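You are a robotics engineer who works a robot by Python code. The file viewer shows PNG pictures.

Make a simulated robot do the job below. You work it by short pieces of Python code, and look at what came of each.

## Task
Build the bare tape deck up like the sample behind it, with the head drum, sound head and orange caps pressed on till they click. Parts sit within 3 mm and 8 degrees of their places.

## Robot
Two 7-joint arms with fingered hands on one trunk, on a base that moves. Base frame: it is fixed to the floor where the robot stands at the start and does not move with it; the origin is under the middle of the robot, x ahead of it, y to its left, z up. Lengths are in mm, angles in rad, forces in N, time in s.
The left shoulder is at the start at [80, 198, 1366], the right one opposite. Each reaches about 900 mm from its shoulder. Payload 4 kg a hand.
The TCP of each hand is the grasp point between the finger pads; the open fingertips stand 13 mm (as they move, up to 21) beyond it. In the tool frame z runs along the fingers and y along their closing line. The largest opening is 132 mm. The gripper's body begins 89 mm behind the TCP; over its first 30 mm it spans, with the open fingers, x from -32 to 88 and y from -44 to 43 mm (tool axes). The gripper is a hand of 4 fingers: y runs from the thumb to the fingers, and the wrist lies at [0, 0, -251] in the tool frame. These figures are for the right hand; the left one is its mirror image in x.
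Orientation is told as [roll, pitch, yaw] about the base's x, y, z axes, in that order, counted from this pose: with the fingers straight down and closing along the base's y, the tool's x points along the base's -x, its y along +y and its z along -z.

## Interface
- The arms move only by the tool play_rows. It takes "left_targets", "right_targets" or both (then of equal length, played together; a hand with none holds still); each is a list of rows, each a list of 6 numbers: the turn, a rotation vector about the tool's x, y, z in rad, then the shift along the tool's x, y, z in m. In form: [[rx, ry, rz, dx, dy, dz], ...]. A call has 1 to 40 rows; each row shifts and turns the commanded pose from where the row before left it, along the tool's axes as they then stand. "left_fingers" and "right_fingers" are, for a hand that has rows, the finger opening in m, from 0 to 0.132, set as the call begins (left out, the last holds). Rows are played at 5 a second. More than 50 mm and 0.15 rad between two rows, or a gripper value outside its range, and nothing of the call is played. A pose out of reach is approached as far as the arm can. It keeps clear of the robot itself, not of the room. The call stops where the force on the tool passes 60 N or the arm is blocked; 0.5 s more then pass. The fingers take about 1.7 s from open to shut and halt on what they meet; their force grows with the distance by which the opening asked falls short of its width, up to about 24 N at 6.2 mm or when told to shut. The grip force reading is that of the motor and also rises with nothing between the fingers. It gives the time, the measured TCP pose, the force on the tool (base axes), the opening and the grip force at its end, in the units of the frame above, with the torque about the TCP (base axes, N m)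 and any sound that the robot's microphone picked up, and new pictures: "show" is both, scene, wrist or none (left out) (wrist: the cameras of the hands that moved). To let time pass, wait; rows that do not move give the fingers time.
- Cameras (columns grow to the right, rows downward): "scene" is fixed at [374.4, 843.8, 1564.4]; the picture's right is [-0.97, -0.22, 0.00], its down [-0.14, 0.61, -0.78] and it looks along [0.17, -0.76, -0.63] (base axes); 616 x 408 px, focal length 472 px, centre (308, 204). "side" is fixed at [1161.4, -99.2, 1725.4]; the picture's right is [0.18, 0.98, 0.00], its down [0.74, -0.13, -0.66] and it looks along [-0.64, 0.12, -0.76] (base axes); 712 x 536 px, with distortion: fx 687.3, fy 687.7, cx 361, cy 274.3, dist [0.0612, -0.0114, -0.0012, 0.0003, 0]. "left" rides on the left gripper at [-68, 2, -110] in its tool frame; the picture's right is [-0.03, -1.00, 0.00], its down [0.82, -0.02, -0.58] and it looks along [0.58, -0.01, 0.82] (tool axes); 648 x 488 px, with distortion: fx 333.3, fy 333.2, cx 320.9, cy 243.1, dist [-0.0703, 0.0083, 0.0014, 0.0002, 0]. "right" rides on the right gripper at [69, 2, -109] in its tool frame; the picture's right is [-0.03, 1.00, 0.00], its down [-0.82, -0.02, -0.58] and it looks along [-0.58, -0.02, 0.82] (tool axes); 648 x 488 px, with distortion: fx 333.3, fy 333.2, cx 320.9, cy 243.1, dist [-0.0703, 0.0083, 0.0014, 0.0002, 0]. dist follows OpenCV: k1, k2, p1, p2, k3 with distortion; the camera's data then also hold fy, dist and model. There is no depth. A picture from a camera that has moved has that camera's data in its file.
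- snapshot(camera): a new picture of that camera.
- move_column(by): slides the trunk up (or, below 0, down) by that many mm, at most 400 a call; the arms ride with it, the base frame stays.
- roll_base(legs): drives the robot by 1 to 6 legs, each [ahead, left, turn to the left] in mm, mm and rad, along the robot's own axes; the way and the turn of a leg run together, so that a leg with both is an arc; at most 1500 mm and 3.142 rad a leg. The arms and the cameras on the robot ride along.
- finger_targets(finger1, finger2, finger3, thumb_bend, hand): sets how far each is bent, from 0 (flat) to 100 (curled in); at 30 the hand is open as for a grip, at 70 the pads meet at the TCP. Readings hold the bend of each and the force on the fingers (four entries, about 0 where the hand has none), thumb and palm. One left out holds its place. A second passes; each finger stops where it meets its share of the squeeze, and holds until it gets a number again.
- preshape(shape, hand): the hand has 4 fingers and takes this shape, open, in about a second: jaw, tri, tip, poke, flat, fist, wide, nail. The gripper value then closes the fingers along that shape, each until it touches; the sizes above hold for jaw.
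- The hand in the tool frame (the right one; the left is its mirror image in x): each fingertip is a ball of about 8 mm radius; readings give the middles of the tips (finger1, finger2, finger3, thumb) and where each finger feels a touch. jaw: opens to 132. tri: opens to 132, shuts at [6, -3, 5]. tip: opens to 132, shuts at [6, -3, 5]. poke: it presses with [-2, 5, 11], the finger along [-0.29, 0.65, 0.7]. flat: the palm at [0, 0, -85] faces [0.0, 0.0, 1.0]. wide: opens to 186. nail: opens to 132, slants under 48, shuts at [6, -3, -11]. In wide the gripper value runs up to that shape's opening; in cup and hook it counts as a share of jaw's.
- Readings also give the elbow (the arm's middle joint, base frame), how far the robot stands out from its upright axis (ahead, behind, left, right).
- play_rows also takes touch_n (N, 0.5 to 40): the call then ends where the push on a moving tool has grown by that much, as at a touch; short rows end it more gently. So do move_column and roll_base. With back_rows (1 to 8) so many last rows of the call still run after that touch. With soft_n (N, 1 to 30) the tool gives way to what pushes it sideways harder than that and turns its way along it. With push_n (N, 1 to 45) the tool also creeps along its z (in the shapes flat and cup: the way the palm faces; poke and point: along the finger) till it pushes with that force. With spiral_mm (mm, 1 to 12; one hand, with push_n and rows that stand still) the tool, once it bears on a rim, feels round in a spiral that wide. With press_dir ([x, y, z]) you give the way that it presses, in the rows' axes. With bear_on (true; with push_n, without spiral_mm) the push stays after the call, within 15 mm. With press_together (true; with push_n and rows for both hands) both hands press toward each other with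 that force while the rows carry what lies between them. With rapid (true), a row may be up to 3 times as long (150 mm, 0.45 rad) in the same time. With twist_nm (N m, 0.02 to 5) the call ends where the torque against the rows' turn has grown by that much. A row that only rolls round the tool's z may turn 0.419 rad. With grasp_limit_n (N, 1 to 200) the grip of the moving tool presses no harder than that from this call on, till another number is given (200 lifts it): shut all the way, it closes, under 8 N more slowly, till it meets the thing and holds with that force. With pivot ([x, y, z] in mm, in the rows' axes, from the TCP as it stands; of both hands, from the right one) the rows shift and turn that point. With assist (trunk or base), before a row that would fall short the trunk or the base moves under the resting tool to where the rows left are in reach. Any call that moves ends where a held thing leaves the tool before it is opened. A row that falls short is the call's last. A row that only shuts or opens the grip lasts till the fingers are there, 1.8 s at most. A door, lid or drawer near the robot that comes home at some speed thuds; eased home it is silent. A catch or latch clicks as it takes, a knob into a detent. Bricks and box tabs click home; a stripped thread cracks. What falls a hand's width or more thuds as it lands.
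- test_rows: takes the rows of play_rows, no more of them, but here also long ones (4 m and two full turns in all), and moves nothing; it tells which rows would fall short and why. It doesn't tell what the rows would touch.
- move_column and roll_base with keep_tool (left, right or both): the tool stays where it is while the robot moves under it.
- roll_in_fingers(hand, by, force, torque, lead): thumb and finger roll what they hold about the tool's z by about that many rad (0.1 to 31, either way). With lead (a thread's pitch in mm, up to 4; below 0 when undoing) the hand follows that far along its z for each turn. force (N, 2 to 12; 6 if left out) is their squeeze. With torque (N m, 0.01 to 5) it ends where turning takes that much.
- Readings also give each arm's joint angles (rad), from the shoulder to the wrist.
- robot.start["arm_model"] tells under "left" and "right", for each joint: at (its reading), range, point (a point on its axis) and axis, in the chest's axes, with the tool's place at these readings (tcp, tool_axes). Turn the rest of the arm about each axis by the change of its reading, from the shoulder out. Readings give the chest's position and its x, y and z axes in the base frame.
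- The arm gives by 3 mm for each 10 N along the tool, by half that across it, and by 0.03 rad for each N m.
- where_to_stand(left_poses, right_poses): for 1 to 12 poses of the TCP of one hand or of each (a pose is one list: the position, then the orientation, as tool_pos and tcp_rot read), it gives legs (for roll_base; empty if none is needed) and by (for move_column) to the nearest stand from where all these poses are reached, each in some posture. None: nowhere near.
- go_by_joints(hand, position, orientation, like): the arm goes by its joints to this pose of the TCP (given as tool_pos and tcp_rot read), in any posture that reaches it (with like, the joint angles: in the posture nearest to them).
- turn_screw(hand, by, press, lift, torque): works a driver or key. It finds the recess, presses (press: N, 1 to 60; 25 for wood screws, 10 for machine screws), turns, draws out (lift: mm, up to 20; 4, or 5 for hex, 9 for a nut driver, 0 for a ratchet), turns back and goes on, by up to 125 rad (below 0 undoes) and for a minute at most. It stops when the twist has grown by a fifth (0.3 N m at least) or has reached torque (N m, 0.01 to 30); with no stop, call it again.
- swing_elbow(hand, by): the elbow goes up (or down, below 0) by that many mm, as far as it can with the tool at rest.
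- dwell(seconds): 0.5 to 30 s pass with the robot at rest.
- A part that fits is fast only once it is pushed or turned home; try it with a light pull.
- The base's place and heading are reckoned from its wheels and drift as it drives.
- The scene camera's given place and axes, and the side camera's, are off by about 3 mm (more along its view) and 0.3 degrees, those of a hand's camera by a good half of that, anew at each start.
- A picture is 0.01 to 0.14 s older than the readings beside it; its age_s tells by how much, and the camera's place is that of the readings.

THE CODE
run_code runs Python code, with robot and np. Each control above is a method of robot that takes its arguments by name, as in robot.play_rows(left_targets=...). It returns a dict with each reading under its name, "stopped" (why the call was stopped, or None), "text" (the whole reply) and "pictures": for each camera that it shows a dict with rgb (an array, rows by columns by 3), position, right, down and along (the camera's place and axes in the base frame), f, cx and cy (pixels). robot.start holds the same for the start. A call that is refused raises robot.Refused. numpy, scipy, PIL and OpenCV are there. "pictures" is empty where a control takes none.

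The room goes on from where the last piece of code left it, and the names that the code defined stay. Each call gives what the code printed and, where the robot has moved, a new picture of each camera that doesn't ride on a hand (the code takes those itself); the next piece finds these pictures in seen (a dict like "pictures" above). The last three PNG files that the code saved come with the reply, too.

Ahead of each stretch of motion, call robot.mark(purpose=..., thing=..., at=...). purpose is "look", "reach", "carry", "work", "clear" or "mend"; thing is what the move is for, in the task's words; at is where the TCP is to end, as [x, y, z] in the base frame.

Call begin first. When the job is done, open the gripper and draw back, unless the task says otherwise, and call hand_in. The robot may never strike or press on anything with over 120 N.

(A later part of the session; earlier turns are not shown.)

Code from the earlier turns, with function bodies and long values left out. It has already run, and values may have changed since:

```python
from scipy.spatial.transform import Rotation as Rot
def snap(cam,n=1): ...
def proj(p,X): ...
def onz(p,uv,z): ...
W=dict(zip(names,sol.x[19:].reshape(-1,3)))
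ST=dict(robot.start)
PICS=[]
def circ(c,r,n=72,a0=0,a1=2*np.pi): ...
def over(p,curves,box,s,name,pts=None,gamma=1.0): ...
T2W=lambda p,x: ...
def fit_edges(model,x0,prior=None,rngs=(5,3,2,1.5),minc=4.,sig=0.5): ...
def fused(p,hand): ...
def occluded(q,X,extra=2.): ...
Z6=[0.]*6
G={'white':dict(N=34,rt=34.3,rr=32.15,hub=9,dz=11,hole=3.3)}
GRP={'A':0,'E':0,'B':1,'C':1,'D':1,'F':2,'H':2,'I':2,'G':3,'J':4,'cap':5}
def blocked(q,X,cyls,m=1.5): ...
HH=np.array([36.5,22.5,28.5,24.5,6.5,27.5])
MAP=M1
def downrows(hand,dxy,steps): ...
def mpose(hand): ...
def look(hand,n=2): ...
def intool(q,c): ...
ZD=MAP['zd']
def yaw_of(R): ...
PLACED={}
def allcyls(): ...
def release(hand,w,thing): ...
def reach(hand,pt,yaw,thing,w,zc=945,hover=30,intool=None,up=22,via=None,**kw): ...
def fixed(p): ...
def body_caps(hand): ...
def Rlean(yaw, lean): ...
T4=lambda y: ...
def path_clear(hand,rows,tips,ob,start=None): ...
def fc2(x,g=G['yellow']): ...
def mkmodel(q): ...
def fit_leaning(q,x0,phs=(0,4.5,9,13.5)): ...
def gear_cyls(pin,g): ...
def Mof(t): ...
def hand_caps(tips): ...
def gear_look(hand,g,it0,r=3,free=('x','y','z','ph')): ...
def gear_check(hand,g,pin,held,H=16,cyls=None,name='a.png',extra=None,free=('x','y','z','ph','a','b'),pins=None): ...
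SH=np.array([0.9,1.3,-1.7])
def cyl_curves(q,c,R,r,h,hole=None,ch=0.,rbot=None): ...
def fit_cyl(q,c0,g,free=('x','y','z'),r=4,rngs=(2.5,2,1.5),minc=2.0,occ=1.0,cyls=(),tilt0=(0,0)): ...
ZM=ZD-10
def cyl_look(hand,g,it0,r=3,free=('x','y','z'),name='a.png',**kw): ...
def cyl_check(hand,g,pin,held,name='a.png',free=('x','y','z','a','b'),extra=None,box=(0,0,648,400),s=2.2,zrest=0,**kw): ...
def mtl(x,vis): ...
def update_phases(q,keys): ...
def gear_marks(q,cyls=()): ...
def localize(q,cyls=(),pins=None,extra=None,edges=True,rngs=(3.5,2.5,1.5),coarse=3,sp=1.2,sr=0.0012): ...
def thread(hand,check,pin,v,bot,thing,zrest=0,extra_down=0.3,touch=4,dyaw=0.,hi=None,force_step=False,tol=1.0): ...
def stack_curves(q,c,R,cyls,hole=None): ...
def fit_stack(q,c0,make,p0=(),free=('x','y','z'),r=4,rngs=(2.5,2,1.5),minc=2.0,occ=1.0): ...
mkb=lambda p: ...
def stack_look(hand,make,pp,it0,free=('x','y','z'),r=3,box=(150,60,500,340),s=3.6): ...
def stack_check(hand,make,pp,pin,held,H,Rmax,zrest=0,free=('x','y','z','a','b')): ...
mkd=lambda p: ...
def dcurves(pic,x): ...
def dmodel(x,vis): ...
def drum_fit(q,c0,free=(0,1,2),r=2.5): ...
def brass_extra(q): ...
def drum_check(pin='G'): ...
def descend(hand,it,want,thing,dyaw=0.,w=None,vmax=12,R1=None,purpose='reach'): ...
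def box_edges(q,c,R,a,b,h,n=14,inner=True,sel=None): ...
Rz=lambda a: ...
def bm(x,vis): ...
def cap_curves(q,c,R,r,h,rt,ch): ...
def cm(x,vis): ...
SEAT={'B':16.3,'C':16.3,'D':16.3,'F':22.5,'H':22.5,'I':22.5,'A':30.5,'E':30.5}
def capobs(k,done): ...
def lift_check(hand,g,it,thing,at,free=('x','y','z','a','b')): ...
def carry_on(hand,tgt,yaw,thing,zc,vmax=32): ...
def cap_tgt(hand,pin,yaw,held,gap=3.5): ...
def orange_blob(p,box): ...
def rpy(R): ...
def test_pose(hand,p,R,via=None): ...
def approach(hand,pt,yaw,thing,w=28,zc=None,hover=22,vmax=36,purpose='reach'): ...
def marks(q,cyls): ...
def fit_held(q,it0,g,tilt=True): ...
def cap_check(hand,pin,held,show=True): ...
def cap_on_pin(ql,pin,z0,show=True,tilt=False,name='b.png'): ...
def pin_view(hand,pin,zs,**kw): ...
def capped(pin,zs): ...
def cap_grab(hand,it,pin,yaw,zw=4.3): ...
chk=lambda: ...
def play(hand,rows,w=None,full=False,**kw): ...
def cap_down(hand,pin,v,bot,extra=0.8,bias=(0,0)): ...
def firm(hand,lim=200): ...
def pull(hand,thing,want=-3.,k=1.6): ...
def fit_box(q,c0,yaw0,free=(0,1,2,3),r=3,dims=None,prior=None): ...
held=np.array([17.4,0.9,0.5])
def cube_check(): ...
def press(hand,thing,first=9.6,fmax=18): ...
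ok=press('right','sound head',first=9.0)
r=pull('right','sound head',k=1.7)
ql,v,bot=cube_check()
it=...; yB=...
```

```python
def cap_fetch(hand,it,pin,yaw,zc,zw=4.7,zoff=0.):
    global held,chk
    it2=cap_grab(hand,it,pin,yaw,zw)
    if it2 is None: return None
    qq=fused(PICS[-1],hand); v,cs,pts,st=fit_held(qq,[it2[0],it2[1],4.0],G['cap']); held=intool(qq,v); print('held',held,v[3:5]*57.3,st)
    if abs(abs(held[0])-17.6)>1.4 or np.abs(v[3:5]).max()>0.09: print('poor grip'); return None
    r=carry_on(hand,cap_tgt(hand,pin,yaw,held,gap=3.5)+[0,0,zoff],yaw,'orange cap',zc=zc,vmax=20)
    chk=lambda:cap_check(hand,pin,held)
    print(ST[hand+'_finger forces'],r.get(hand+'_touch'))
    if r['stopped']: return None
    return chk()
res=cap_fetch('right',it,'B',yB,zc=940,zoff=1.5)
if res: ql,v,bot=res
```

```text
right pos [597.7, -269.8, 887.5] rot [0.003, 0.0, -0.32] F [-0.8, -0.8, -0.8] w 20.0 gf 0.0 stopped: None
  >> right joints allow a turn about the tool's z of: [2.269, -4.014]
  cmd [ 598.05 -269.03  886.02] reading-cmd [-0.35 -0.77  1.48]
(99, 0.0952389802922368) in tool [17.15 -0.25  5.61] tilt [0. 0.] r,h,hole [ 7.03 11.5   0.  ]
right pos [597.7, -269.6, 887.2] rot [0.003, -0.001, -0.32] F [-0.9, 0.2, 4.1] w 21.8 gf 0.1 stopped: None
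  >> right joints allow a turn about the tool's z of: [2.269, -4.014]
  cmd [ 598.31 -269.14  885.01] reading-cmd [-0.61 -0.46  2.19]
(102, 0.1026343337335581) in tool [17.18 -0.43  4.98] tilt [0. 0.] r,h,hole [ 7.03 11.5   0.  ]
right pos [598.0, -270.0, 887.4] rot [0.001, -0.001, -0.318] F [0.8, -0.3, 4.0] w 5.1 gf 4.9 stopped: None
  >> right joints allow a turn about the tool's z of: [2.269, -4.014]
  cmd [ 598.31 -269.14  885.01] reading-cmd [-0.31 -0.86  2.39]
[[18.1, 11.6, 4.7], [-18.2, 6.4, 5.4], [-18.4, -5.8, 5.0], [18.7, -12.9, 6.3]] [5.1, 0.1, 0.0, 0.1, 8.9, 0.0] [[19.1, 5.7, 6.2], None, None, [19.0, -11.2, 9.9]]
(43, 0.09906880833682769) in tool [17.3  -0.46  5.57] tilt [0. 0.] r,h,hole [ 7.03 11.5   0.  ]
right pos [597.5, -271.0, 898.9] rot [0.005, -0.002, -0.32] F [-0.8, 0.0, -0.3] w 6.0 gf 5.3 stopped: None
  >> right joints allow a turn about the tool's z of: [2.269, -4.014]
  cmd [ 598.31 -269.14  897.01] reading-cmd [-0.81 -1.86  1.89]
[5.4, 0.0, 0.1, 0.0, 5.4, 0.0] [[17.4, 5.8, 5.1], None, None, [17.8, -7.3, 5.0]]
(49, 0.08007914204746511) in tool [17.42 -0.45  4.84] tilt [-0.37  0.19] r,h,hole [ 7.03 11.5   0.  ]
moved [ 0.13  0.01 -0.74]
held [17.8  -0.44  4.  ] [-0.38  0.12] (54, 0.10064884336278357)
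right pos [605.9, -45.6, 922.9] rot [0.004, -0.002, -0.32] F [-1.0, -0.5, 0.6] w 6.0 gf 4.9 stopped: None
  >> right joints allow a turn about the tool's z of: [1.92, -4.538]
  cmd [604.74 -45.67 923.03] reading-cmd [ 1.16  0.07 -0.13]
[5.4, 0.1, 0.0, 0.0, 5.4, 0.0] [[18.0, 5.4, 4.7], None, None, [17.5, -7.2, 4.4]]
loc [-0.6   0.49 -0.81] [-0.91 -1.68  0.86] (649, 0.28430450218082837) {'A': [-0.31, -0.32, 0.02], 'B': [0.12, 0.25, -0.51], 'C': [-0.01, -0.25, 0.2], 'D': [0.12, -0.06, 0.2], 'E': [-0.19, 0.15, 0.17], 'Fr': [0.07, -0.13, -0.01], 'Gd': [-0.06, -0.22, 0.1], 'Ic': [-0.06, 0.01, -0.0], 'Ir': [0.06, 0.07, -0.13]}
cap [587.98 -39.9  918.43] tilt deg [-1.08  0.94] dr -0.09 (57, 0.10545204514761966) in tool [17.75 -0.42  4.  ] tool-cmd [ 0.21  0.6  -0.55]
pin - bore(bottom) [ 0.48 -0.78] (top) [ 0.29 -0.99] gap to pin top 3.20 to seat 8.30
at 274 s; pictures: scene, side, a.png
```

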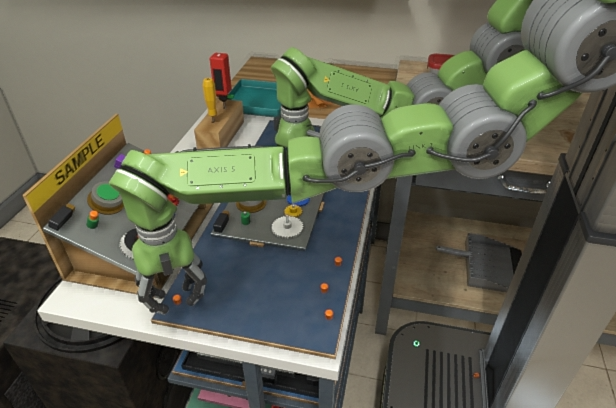

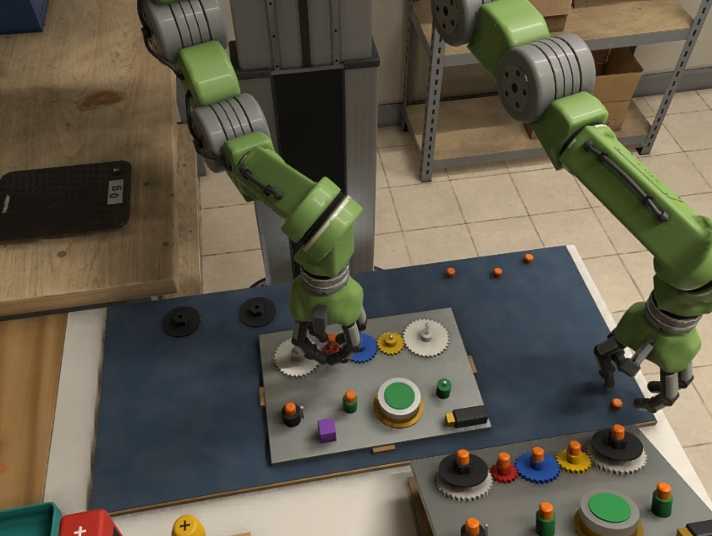

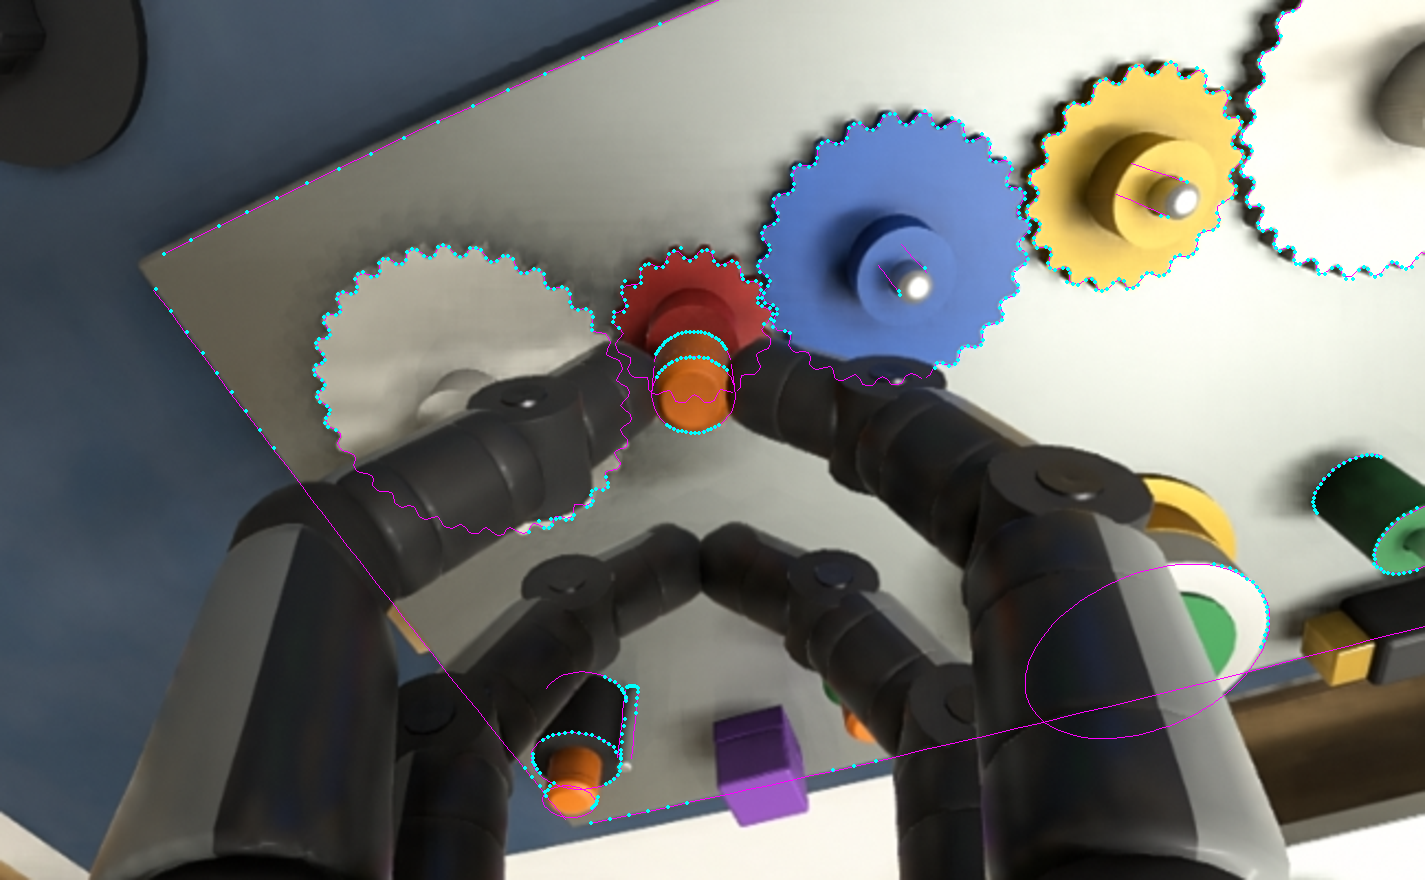

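```python
def cap_finish(hand,pin,v,bot,first=10.0,bias=(0,0)):
    r=cap_down(hand,pin,v,bot,extra=0.8,bias=bias)
    ql,v,bot=chk()
    gap=bot[2]-ZD-HH[GRP[pin]]
    if gap>-3.5 or np.linalg.norm(MAP['xy'][pin]-v[:2])>1.3: print('not threaded'); return False
    ok=press(hand,'orange cap',first=first+max(0,bot[2]-ZD-SEAT[pin]))
    print('snap',ok)
    if not ok: pin_view(hand,pin,SEAT[pin]+11.3); return False
    r=pull(hand,'orange cap',k=1.55)
    ql,x=pin_view(hand,pin,SEAT[pin]+11.3)
    return r[hand+'_mean force'][2]<-1.5 and x[0]-ZD<SEAT[pin]+12.5 and x[0]-ZD
zs=cap_finish('right','B',v,bot); print(zs)
```

```text
right pos [605.8, -45.1, 915.4] rot [0.004, 0.0, -0.32] F [-0.3, -1.1, -0.9] w 6.0 gf 5.3 stopped: None
  >> right joints allow a turn about the tool's z of: [1.745, -4.538]
  cmd [605.03 -46.26 913.93] reading-cmd [0.77 1.16 1.47]
[5.5, 0.0, 0.1, 0.0, 5.4, 0.0] [[17.5, 6.1, 5.2], None, None, [18.0, -7.6, 4.6]] None
loc [-0.07  0.36 -1.17] [-0.76 -2.15  0.65] (641, 0.27152010594673665) {'A': [-0.3, -0.37, 0.02], 'B': [0.15, 0.25, 0.42], 'C': [-0.02, -0.27, 0.02], 'D': [0.11, -0.05, -0.02], 'E': [-0.18, 0.18, -0.1], 'Fr': [0.1, -0.09, 0.06], 'Gd': [-0.09, -0.23, -0.09], 'Hc': [-0.03, 0.01, -0.0], 'Ic': [-0.06, -0.01, -0.0], 'Ir': [0.05, 0.05, -0.16]}
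cap [588.66 -40.43 909.38] tilt deg [-0.92  0.81] dr -0.09 (57, 0.127745929358815) in tool [17.77 -0.45  4.  ] tool-cmd [ 0.63  0.67 -0.52]
pin - bore(bottom) [-0.22 -0.27] (top) [-0.38 -0.46] gap to pin top -5.85 to seat -0.75
right pos [605.8, -45.3, 915.3] rot [0.004, -0.002, -0.32] F [-0.6, -1.0, -0.2] w 6.0 gf 23.7 stopped: None
  >> right joints allow a turn about the tool's z of: [1.745, -4.538]
  cmd [605.03 -46.26 913.93] reading-cmd [0.77 0.96 1.37]
[22.2, 0.1, 0.0, 0.1, 22.6, 0.0] [[18.2, 5.6, 4.6], None, None, [18.0, -7.1, 5.4]] None
right pos [606.2, -46.3, 908.1] rot [0.006, 0.001, -0.318] F [-0.4, -1.5, 9.0] w 6.8 gf 24.3 stopped: None
  >> right joints allow a turn about the tool's z of: [1.745, -4.538] | heard: snap
  cmd [605.03 -46.26 903.93] reading-cmd [ 1.17 -0.04  4.17]
[28.0, 0.0, 0.1, 0.1, 26.0, 0.1] [[18.6, 6.5, 3.7], None, None, [19.8, -7.7, 4.0]]
snap True
right pos [605.5, -47.0, 909.9] rot [0.003, -0.001, -0.319] F [1.6, 0.7, -1.9] w 6.7 gf 23.7 stopped: None
  >> right joints allow a turn about the tool's z of: [1.745, -4.538]
  cmd [605.03 -46.26 911.67] reading-cmd [ 0.47 -0.74 -1.77]
[24.6, 0.0, 0.0, 0.0, 23.5, 0.1] [1.78, 0.92, -2.28] None
loc [-0.07  0.6  -1.45] [-0.63 -2.48  0.11] (639, 0.27563899069251124) {'A': [-0.31, -0.34, -0.01], 'B': [0.08, 0.17, 0.04], 'C': [-0.02, -0.25, -0.03], 'D': [0.12, -0.05, 0.01], 'E': [-0.14, 0.16, -0.04], 'Fr': [0.09, -0.02, -0.01], 'Gd': [-0.17, -0.32, -0.04], 'Hc': [-0.04, 0.01, -0.0], 'Ic': [-0.05, -0.0, -0.0], 'Ir': [0.09, 0.06, -0.2]}
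tool [605.36 -46.28 909.83] tool-cmd [ 0.33 -0.02 -1.85]
cap shoulder over deck 26.92 bottom 15.42 dxy [ 0.12 -0.01] tilt [-0.33 -0.05] (52, 0.22379358255347176) in tool [17.8  -0.24  2.31]
26.924810708638915
at 279 s; pictures: scene, side, a.png, b.png
```

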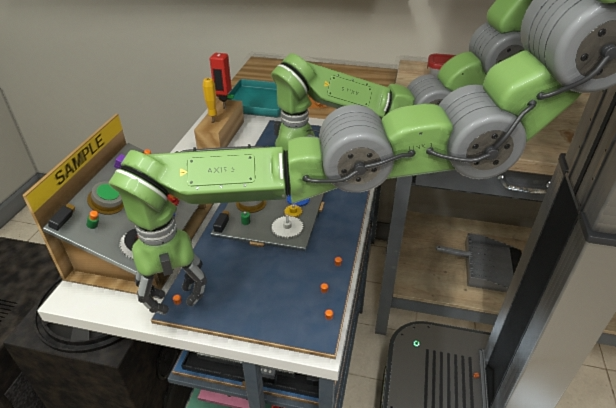

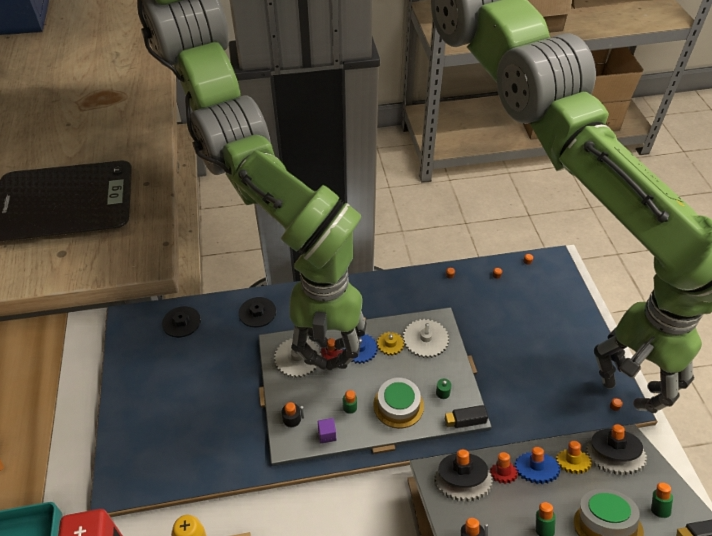

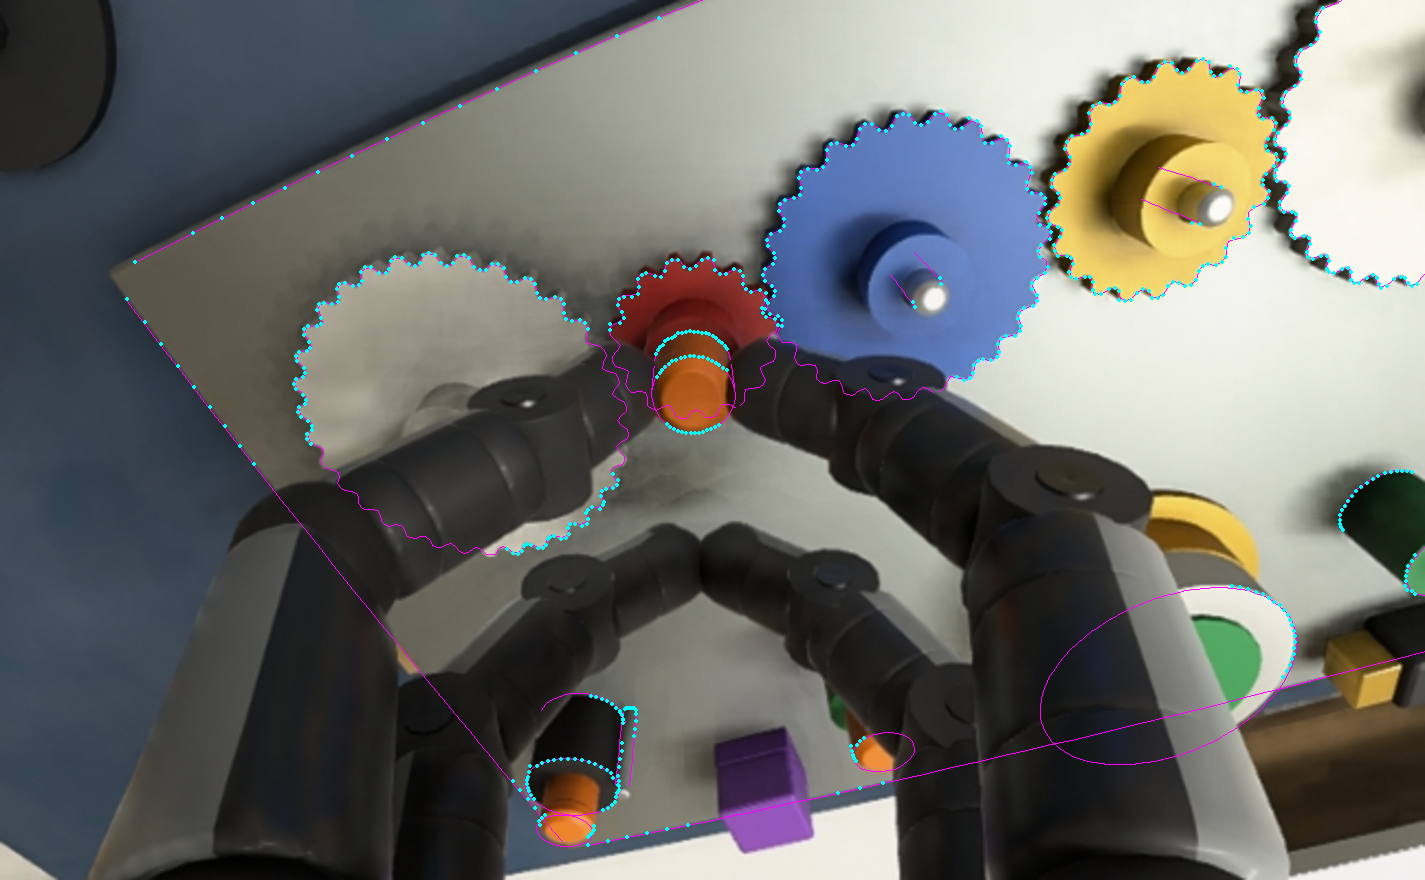

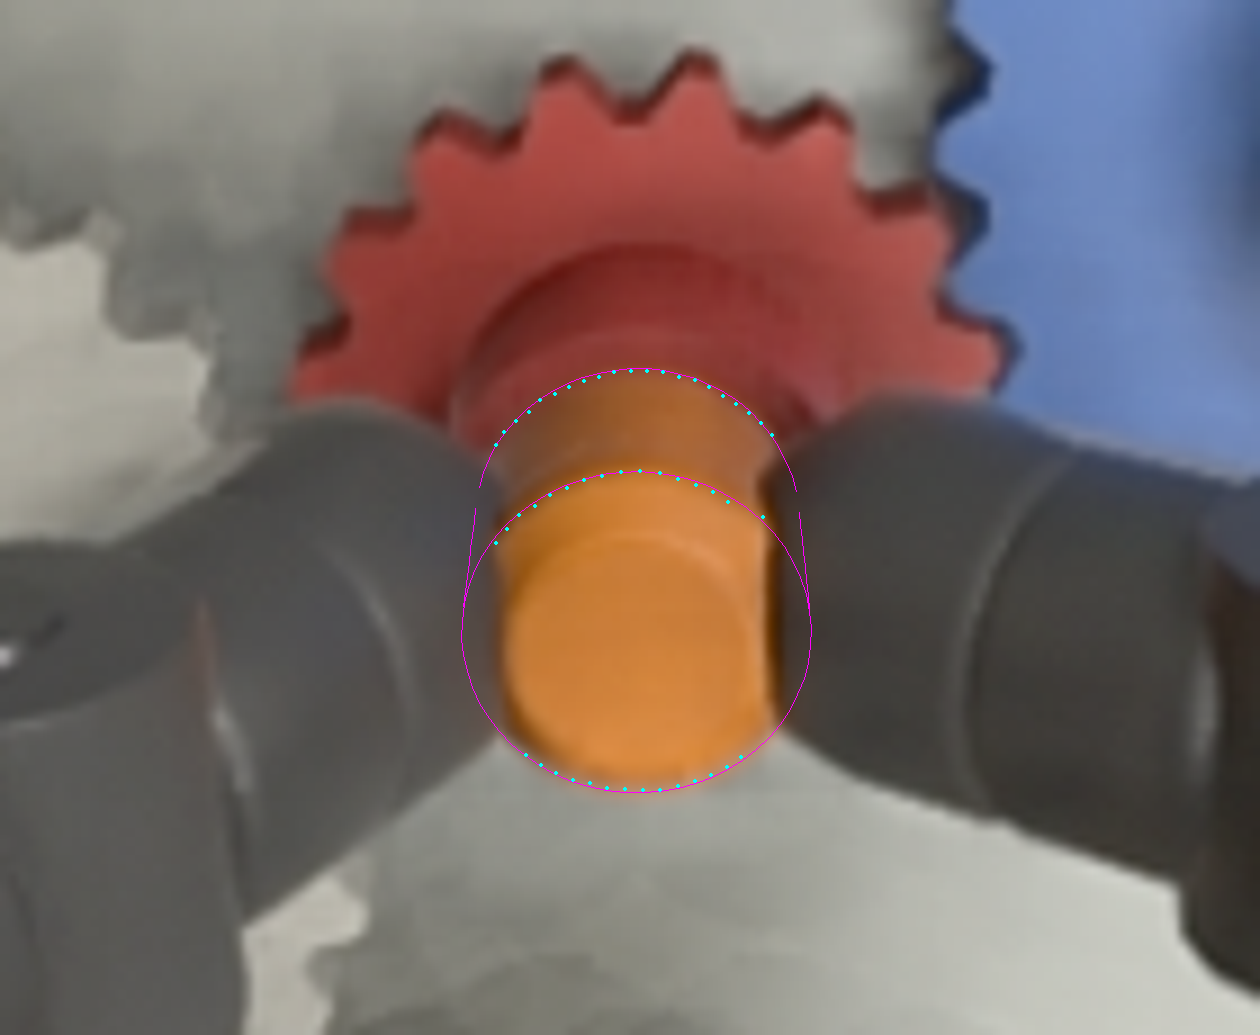

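```python
capped('B',27.2)
def relocal(p,hide=None):
    q=fused(p,p['name']); c=T2W(q,[18 if p['name']=='right' else -18,0,0]); cy=[(c,16,c[2]-24.5,c[2])]+allcyls()
    return localize(q,cy,extra=lambda q:[m for m in marks(q,cy) if m[0][1]!='c'])
for p in PICS[-22:]: print(p['i'],p['name'],p['tp'].round(),np.degrees(yaw_of(p['tR'])).round())
```

```text
125 right [690. -95. 920.] 75.0
126 right [690. -94. 917.] 75.0
127 right [690. -93. 917.] 75.0
128 right [692. -94. 916.] 75.0
129 right [689. -94. 916.] 75.0
130 right [532. 176. 920.] 5.0
131 right [531. 176. 896.] 5.0
132 right [532. 174. 895.] 5.0
133 right [530. 173. 907.] 5.0
134 right [736. -69. 916.] 0.0
135 right [735. -68. 908.] 0.0
136 right [737. -68. 903.] 0.0
137 right [736. -67. 903.] 0.0
138 right [ 598. -270.  907.] -18.0
139 right [ 598. -270.  907.] -18.0
140 right [ 598. -270.  888.] -18.0
141 right [ 598. -270.  887.] -18.0
142 right [ 598. -270.  887.] -18.0
143 right [ 598. -271.  899.] -18.0
144 right [606. -46. 923.] -18.0
145 right [606. -45. 915.] -18.0
146 right [606. -47. 910.] -18.0
at 279 s; pictures: none, as the robot has not moved
```

```python
import io,contextlib
with contextlib.redirect_stdout(io.StringIO()): QV={i:relocal(PICS[i]) for i in (134,136,144,125,146)}
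def cap_multi(pin,qs,z0):
    g=G['cap']
    def cur(x,q): return cyl_curves(q,np.r_[MAP['xy'][pin]+x[1:3],ZD+x[0]],Rot.from_rotvec([x[4],x[5],0]).as_matrix(),g['r'],x[3],None,0)
    def m(x,vis):
        out=[]
        for q in qs:
            cy=[(T2W(q,[18,0,0]),16,q['tp'][2]-24.5,q['tp'][2])]
            C=cur(np.r_[x[:3],11.5,x[4:]],q)
            for X in C: out.append((q,proj(q,X),(~occluded(q,X,1.5)&~blocked(q,X,cy)) if vis else None))
        return out
    x,pts,st=fit_edges(m,[z0,0,0,11.5,0,0],prior=lambda x:np.array([(x[3]-11.5),x[4]/0.03,x[5]/0.03]),rngs=(3,2,1.5),minc=2)
    print(pin,'shoulder %.2f'%x[0],'dxy',x[1:3],'tilt',x[4:]*57.3,st); return x,cur
x,cur=cap_multi('I',[QV[134],QV[136],QV[144],QV[146]],34.5)
q=QV[144]; uv=proj(q,np.r_[MAP['xy']['I'],ZD+25][None])[0].astype(int); over(q,cur(x,q),(uv[0]-35,uv[1]-35,uv[0]+35,uv[1]+35),14,'a.png',gamma=0.7)
x,cur=cap_multi('H',[QV[134],QV[136],QV[125]],35.5)
q=QV[136]; uv=proj(q,np.r_[MAP['xy']['H'],ZD+25][None])[0].astype(int); over(q,cur(x,q),(uv[0]-50,uv[1]-50,uv[0]+50,uv[1]+50),10,'b.png',gamma=0.7)
s=fixed(snap('side',8)); over(s,[],(270,380,370,450),12,'c.png',gamma=0.8)
```

```text
I shoulder 33.98 dxy [-0.04  0.29] tilt [-0.71 -0.41] (406, 0.18298838817680102)
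H shoulder 34.87 dxy [0.48 0.73] tilt [-1.06  0.17] (270, 0.24897717567927352)
at 279 s; pictures: a.png, b.png, c.png
```

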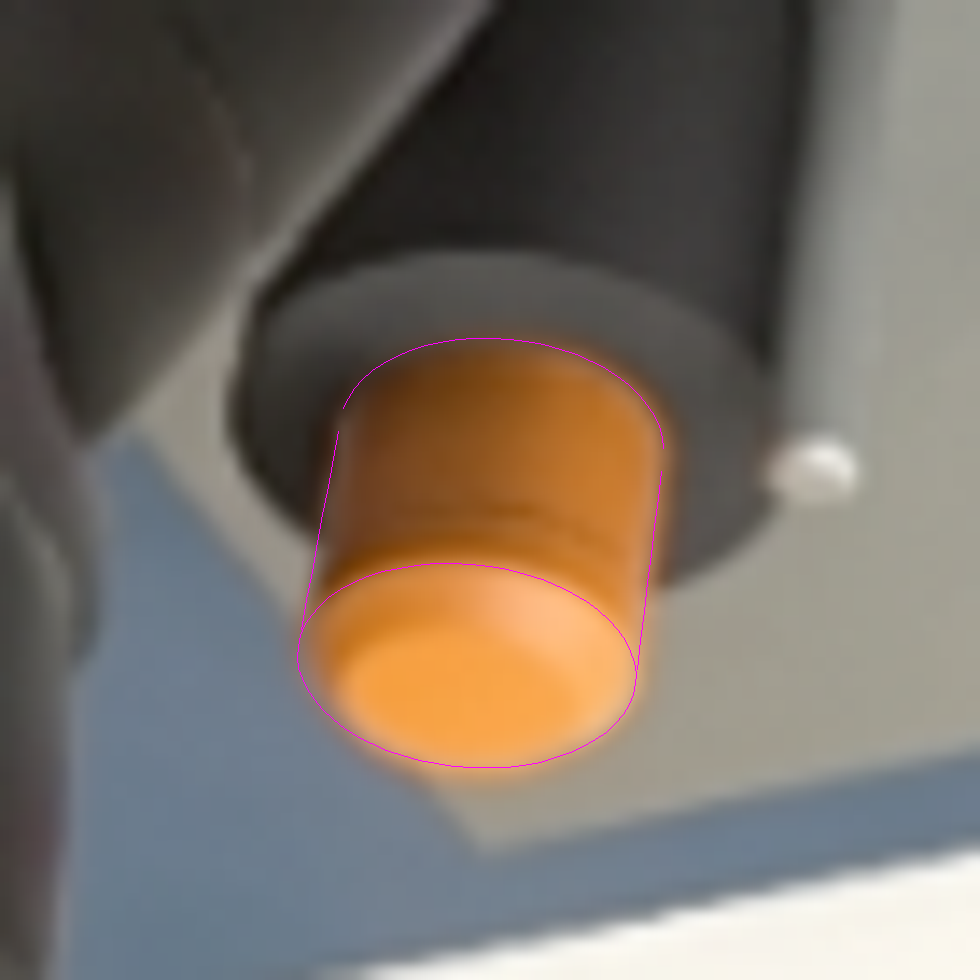

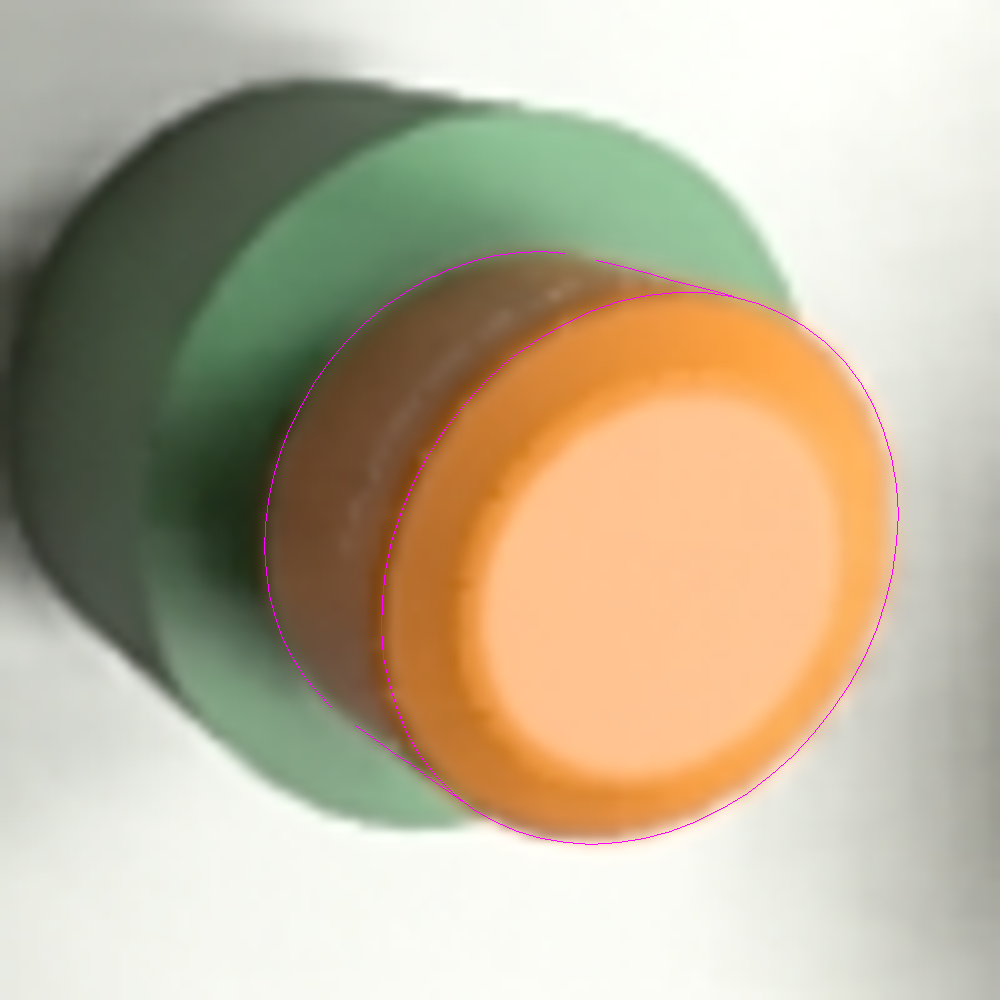

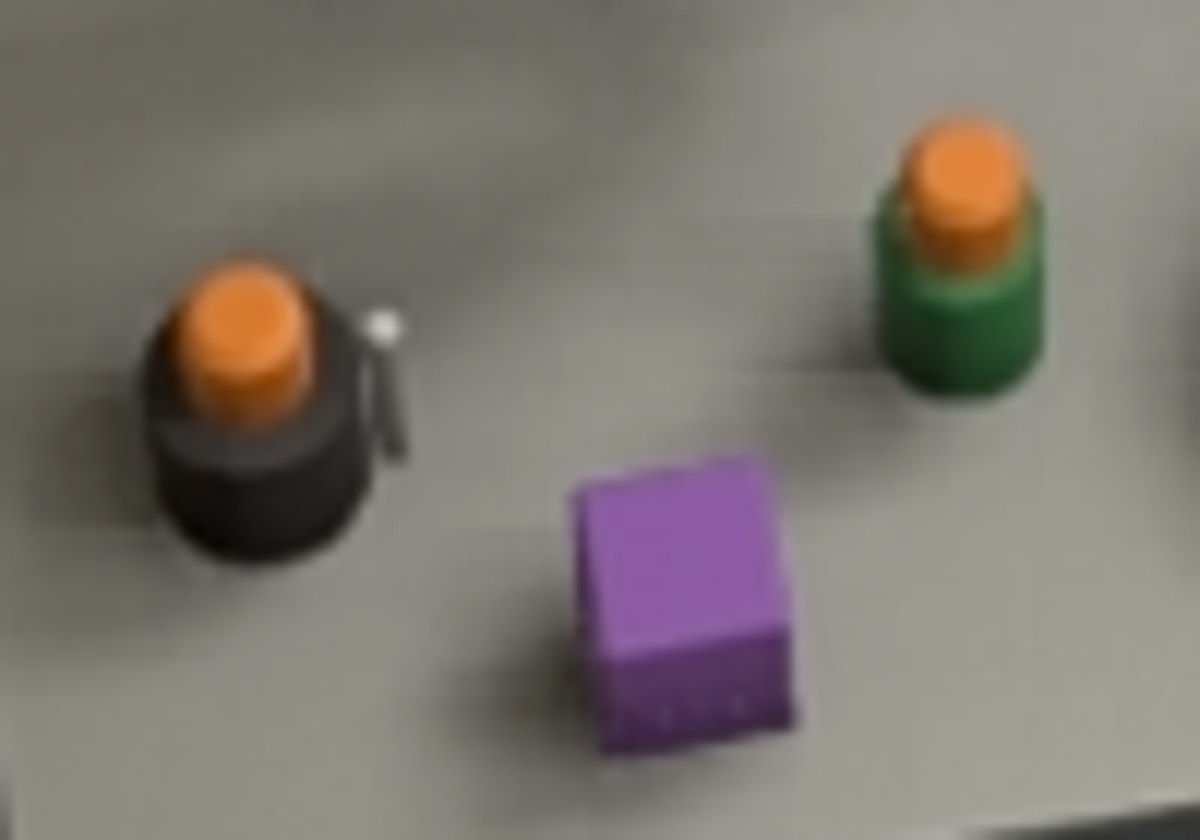

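```python
capped('H',34.9); capped('I',34.0); capped('B',27.6)
SEAT.update(F=23.0,C=16.9,D=16.9,A=31.0,E=31.0)
release('right',19,'orange cap')
reach('right',W['reel2']+SH,0.,'reel table',w=34,zc=946,hover=24,up=24)
qr=fused(look('right',4),'right'); print(intool(qr,W['reel2']+SH))
over(qr,[],(190,50,450,270),5,'a.png',gamma=0.5)
```

```text
right pos [605.6, -46.4, 911.5] rot [0.003, 0.001, -0.319] F [-0.3, 0.6, 0.4] w 19.9 gf 0.0 stopped: None
  >> right joints allow a turn about the tool's z of: [1.745, -4.538]
  cmd [605.03 -46.26 911.67] reading-cmd [ 0.57 -0.14 -0.17]
right pos [503.7, -140.9, 912.9] rot [0.001, -0.006, 0.001] F [-0.9, -0.9, 0.3] w 34.5 gf 0.0 stopped: None
  >> right joints allow a turn about the tool's z of: [2.443, -4.014]
  cmd [ 503.7  -142.24  912.54] reading-cmd [0.   1.34 0.36]
[18.59 -1.92 26.45]
at 283 s; pictures: scene, side, a.png
```

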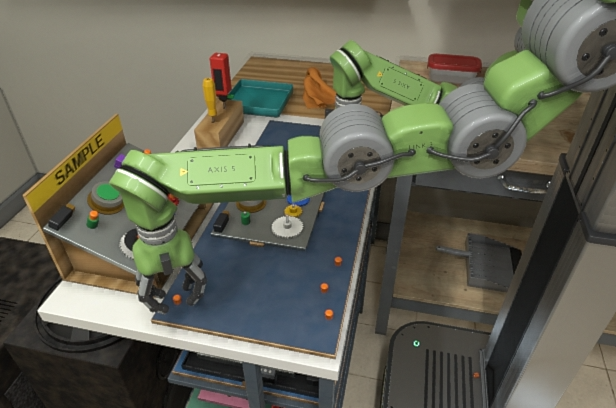

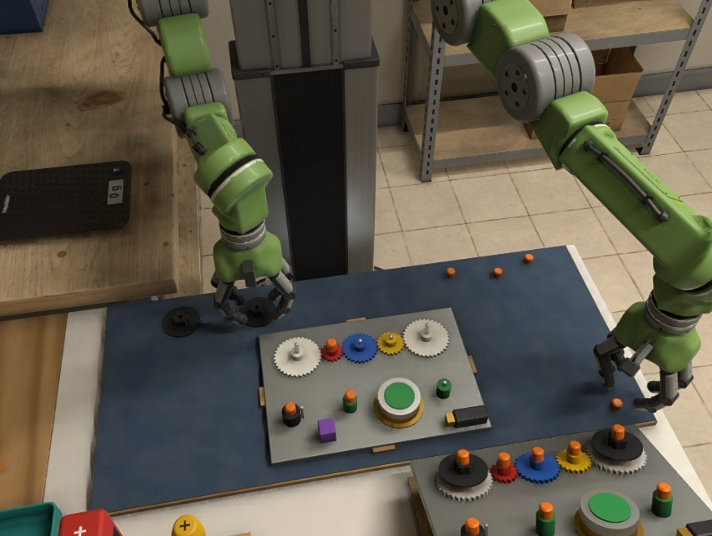

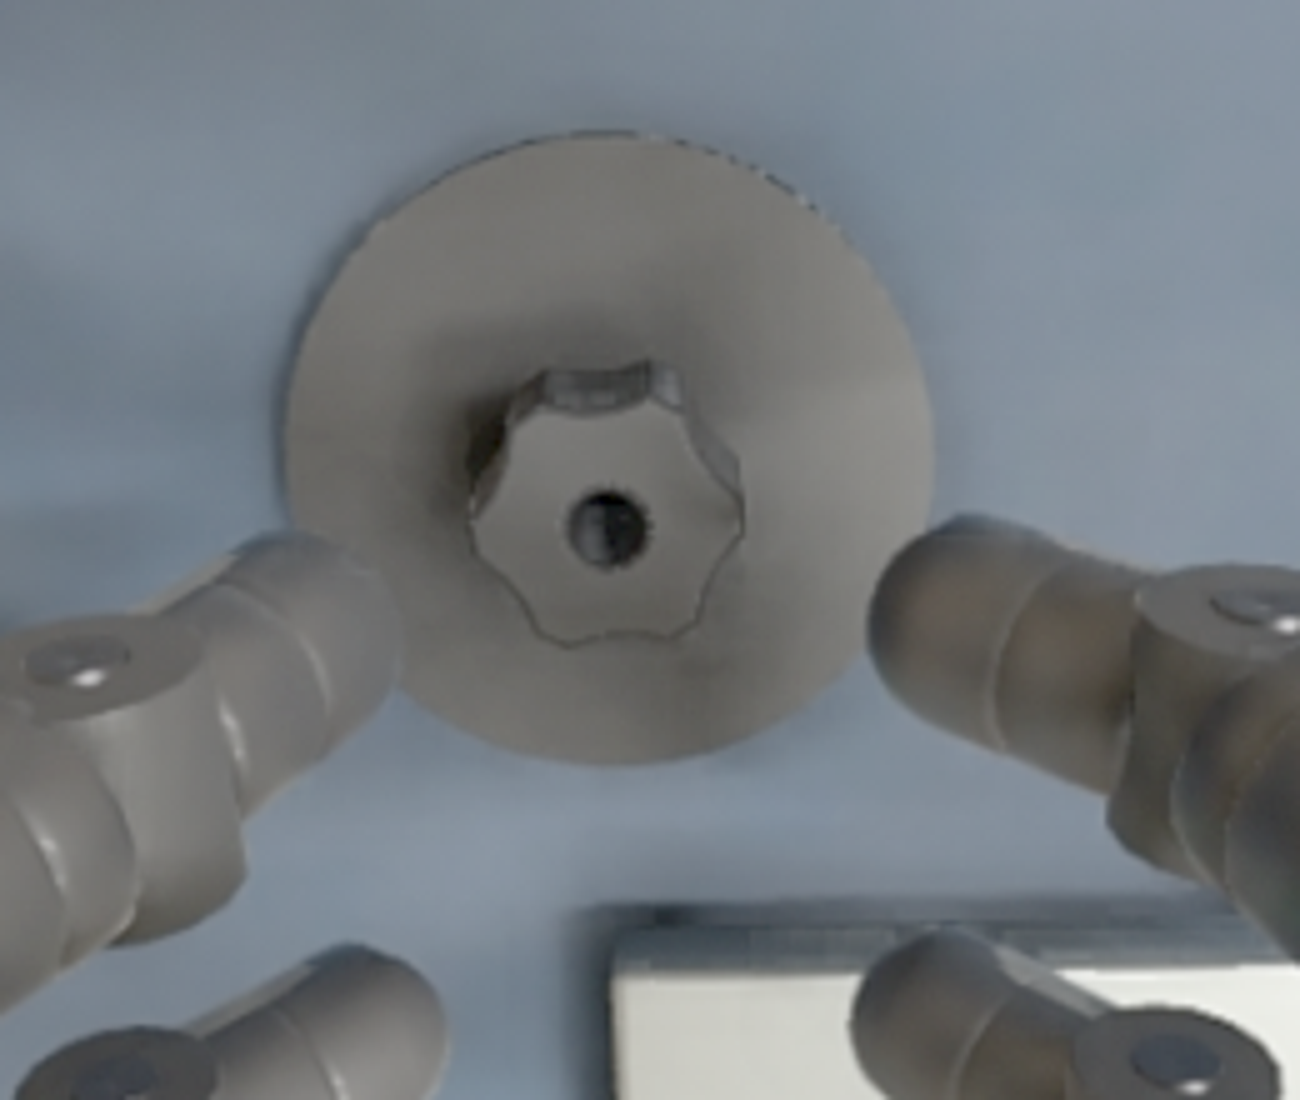

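```python
def reel_curves(q,c,R,phi,P):
    rd,hd,r0,a1,a2,rh=P; th=np.linspace(0,2*np.pi,120,endpoint=False); rr=r0+a1*np.cos(6*th)+a2*np.cos(12*th)
    return [X@R.T+c for X in (circ([0,0,-hd],rd,100),circ([0,0,0],rh,30),np.c_[rr*np.cos(th+phi),rr*np.sin(th+phi),0*th])]
with contextlib.redirect_stdout(io.StringIO()): ql=localize(qr,allcyls(),extra=lambda q:marks(q,allcyls()))
print(ql['tp']-qr['tp'])
s=fixed(snap('side',6))
c0=onz(ql,np.array([[190+609/5,50+528/5]]),885.5)[0]; print(c0)
def rm(x,vis):
    out=[(ql,proj(ql,X),~occluded(ql,X,1) if vis else None) for X in reel_curves(ql,x[:3],np.eye(3),x[3],x[4:])]
    X=circ(x[:3]-[0,0,x[5]],x[4],60); cam=s['position']-x[:3]; a=np.arctan2(cam[1],cam[0]); X=circ(x[:3]-[0,0,x[5]],x[4],40,a+1.3,a+2*np.pi-1.3)
    return out
x0=np.r_[c0,np.radians(93),28,12,10.2,0.9,0.1,3.3]
x,pts,st=fit_edges(rm,x0,prior=lambda x:np.array([(x[2]-x[5]-ZM-3)/0.05]),rngs=(3,2,1.5),minc=1.2)
print(x,np.degrees(x[3]),st,intool(ql,x[:3]))
over(ql,reel_curves(ql,x[:3],np.eye(3),x[3],x[4:]),(230,65,400,215),7,'a.png',gamma=0.5,pts=np.vstack([a[1] for a in pts]))
c1=W['reel1']+SH; over(s,[],(155,295,210,345),20,'b.png',gamma=0.45)
over(s,[],(425,430,505,510),13,'c.png',gamma=0.55)
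```

```text
[-0.27 -0.11 -0.92]
[ 485.13 -143.09  885.5 ]
[ 485.53 -143.26  884.42    1.63   29.06   10.89   10.38    0.92    0.11    3.59] 93.56466973383492 (229, 0.16921074480978468) [18.47 -2.31 27.17]
at 283 s; pictures: a.png, b.png, c.png
```

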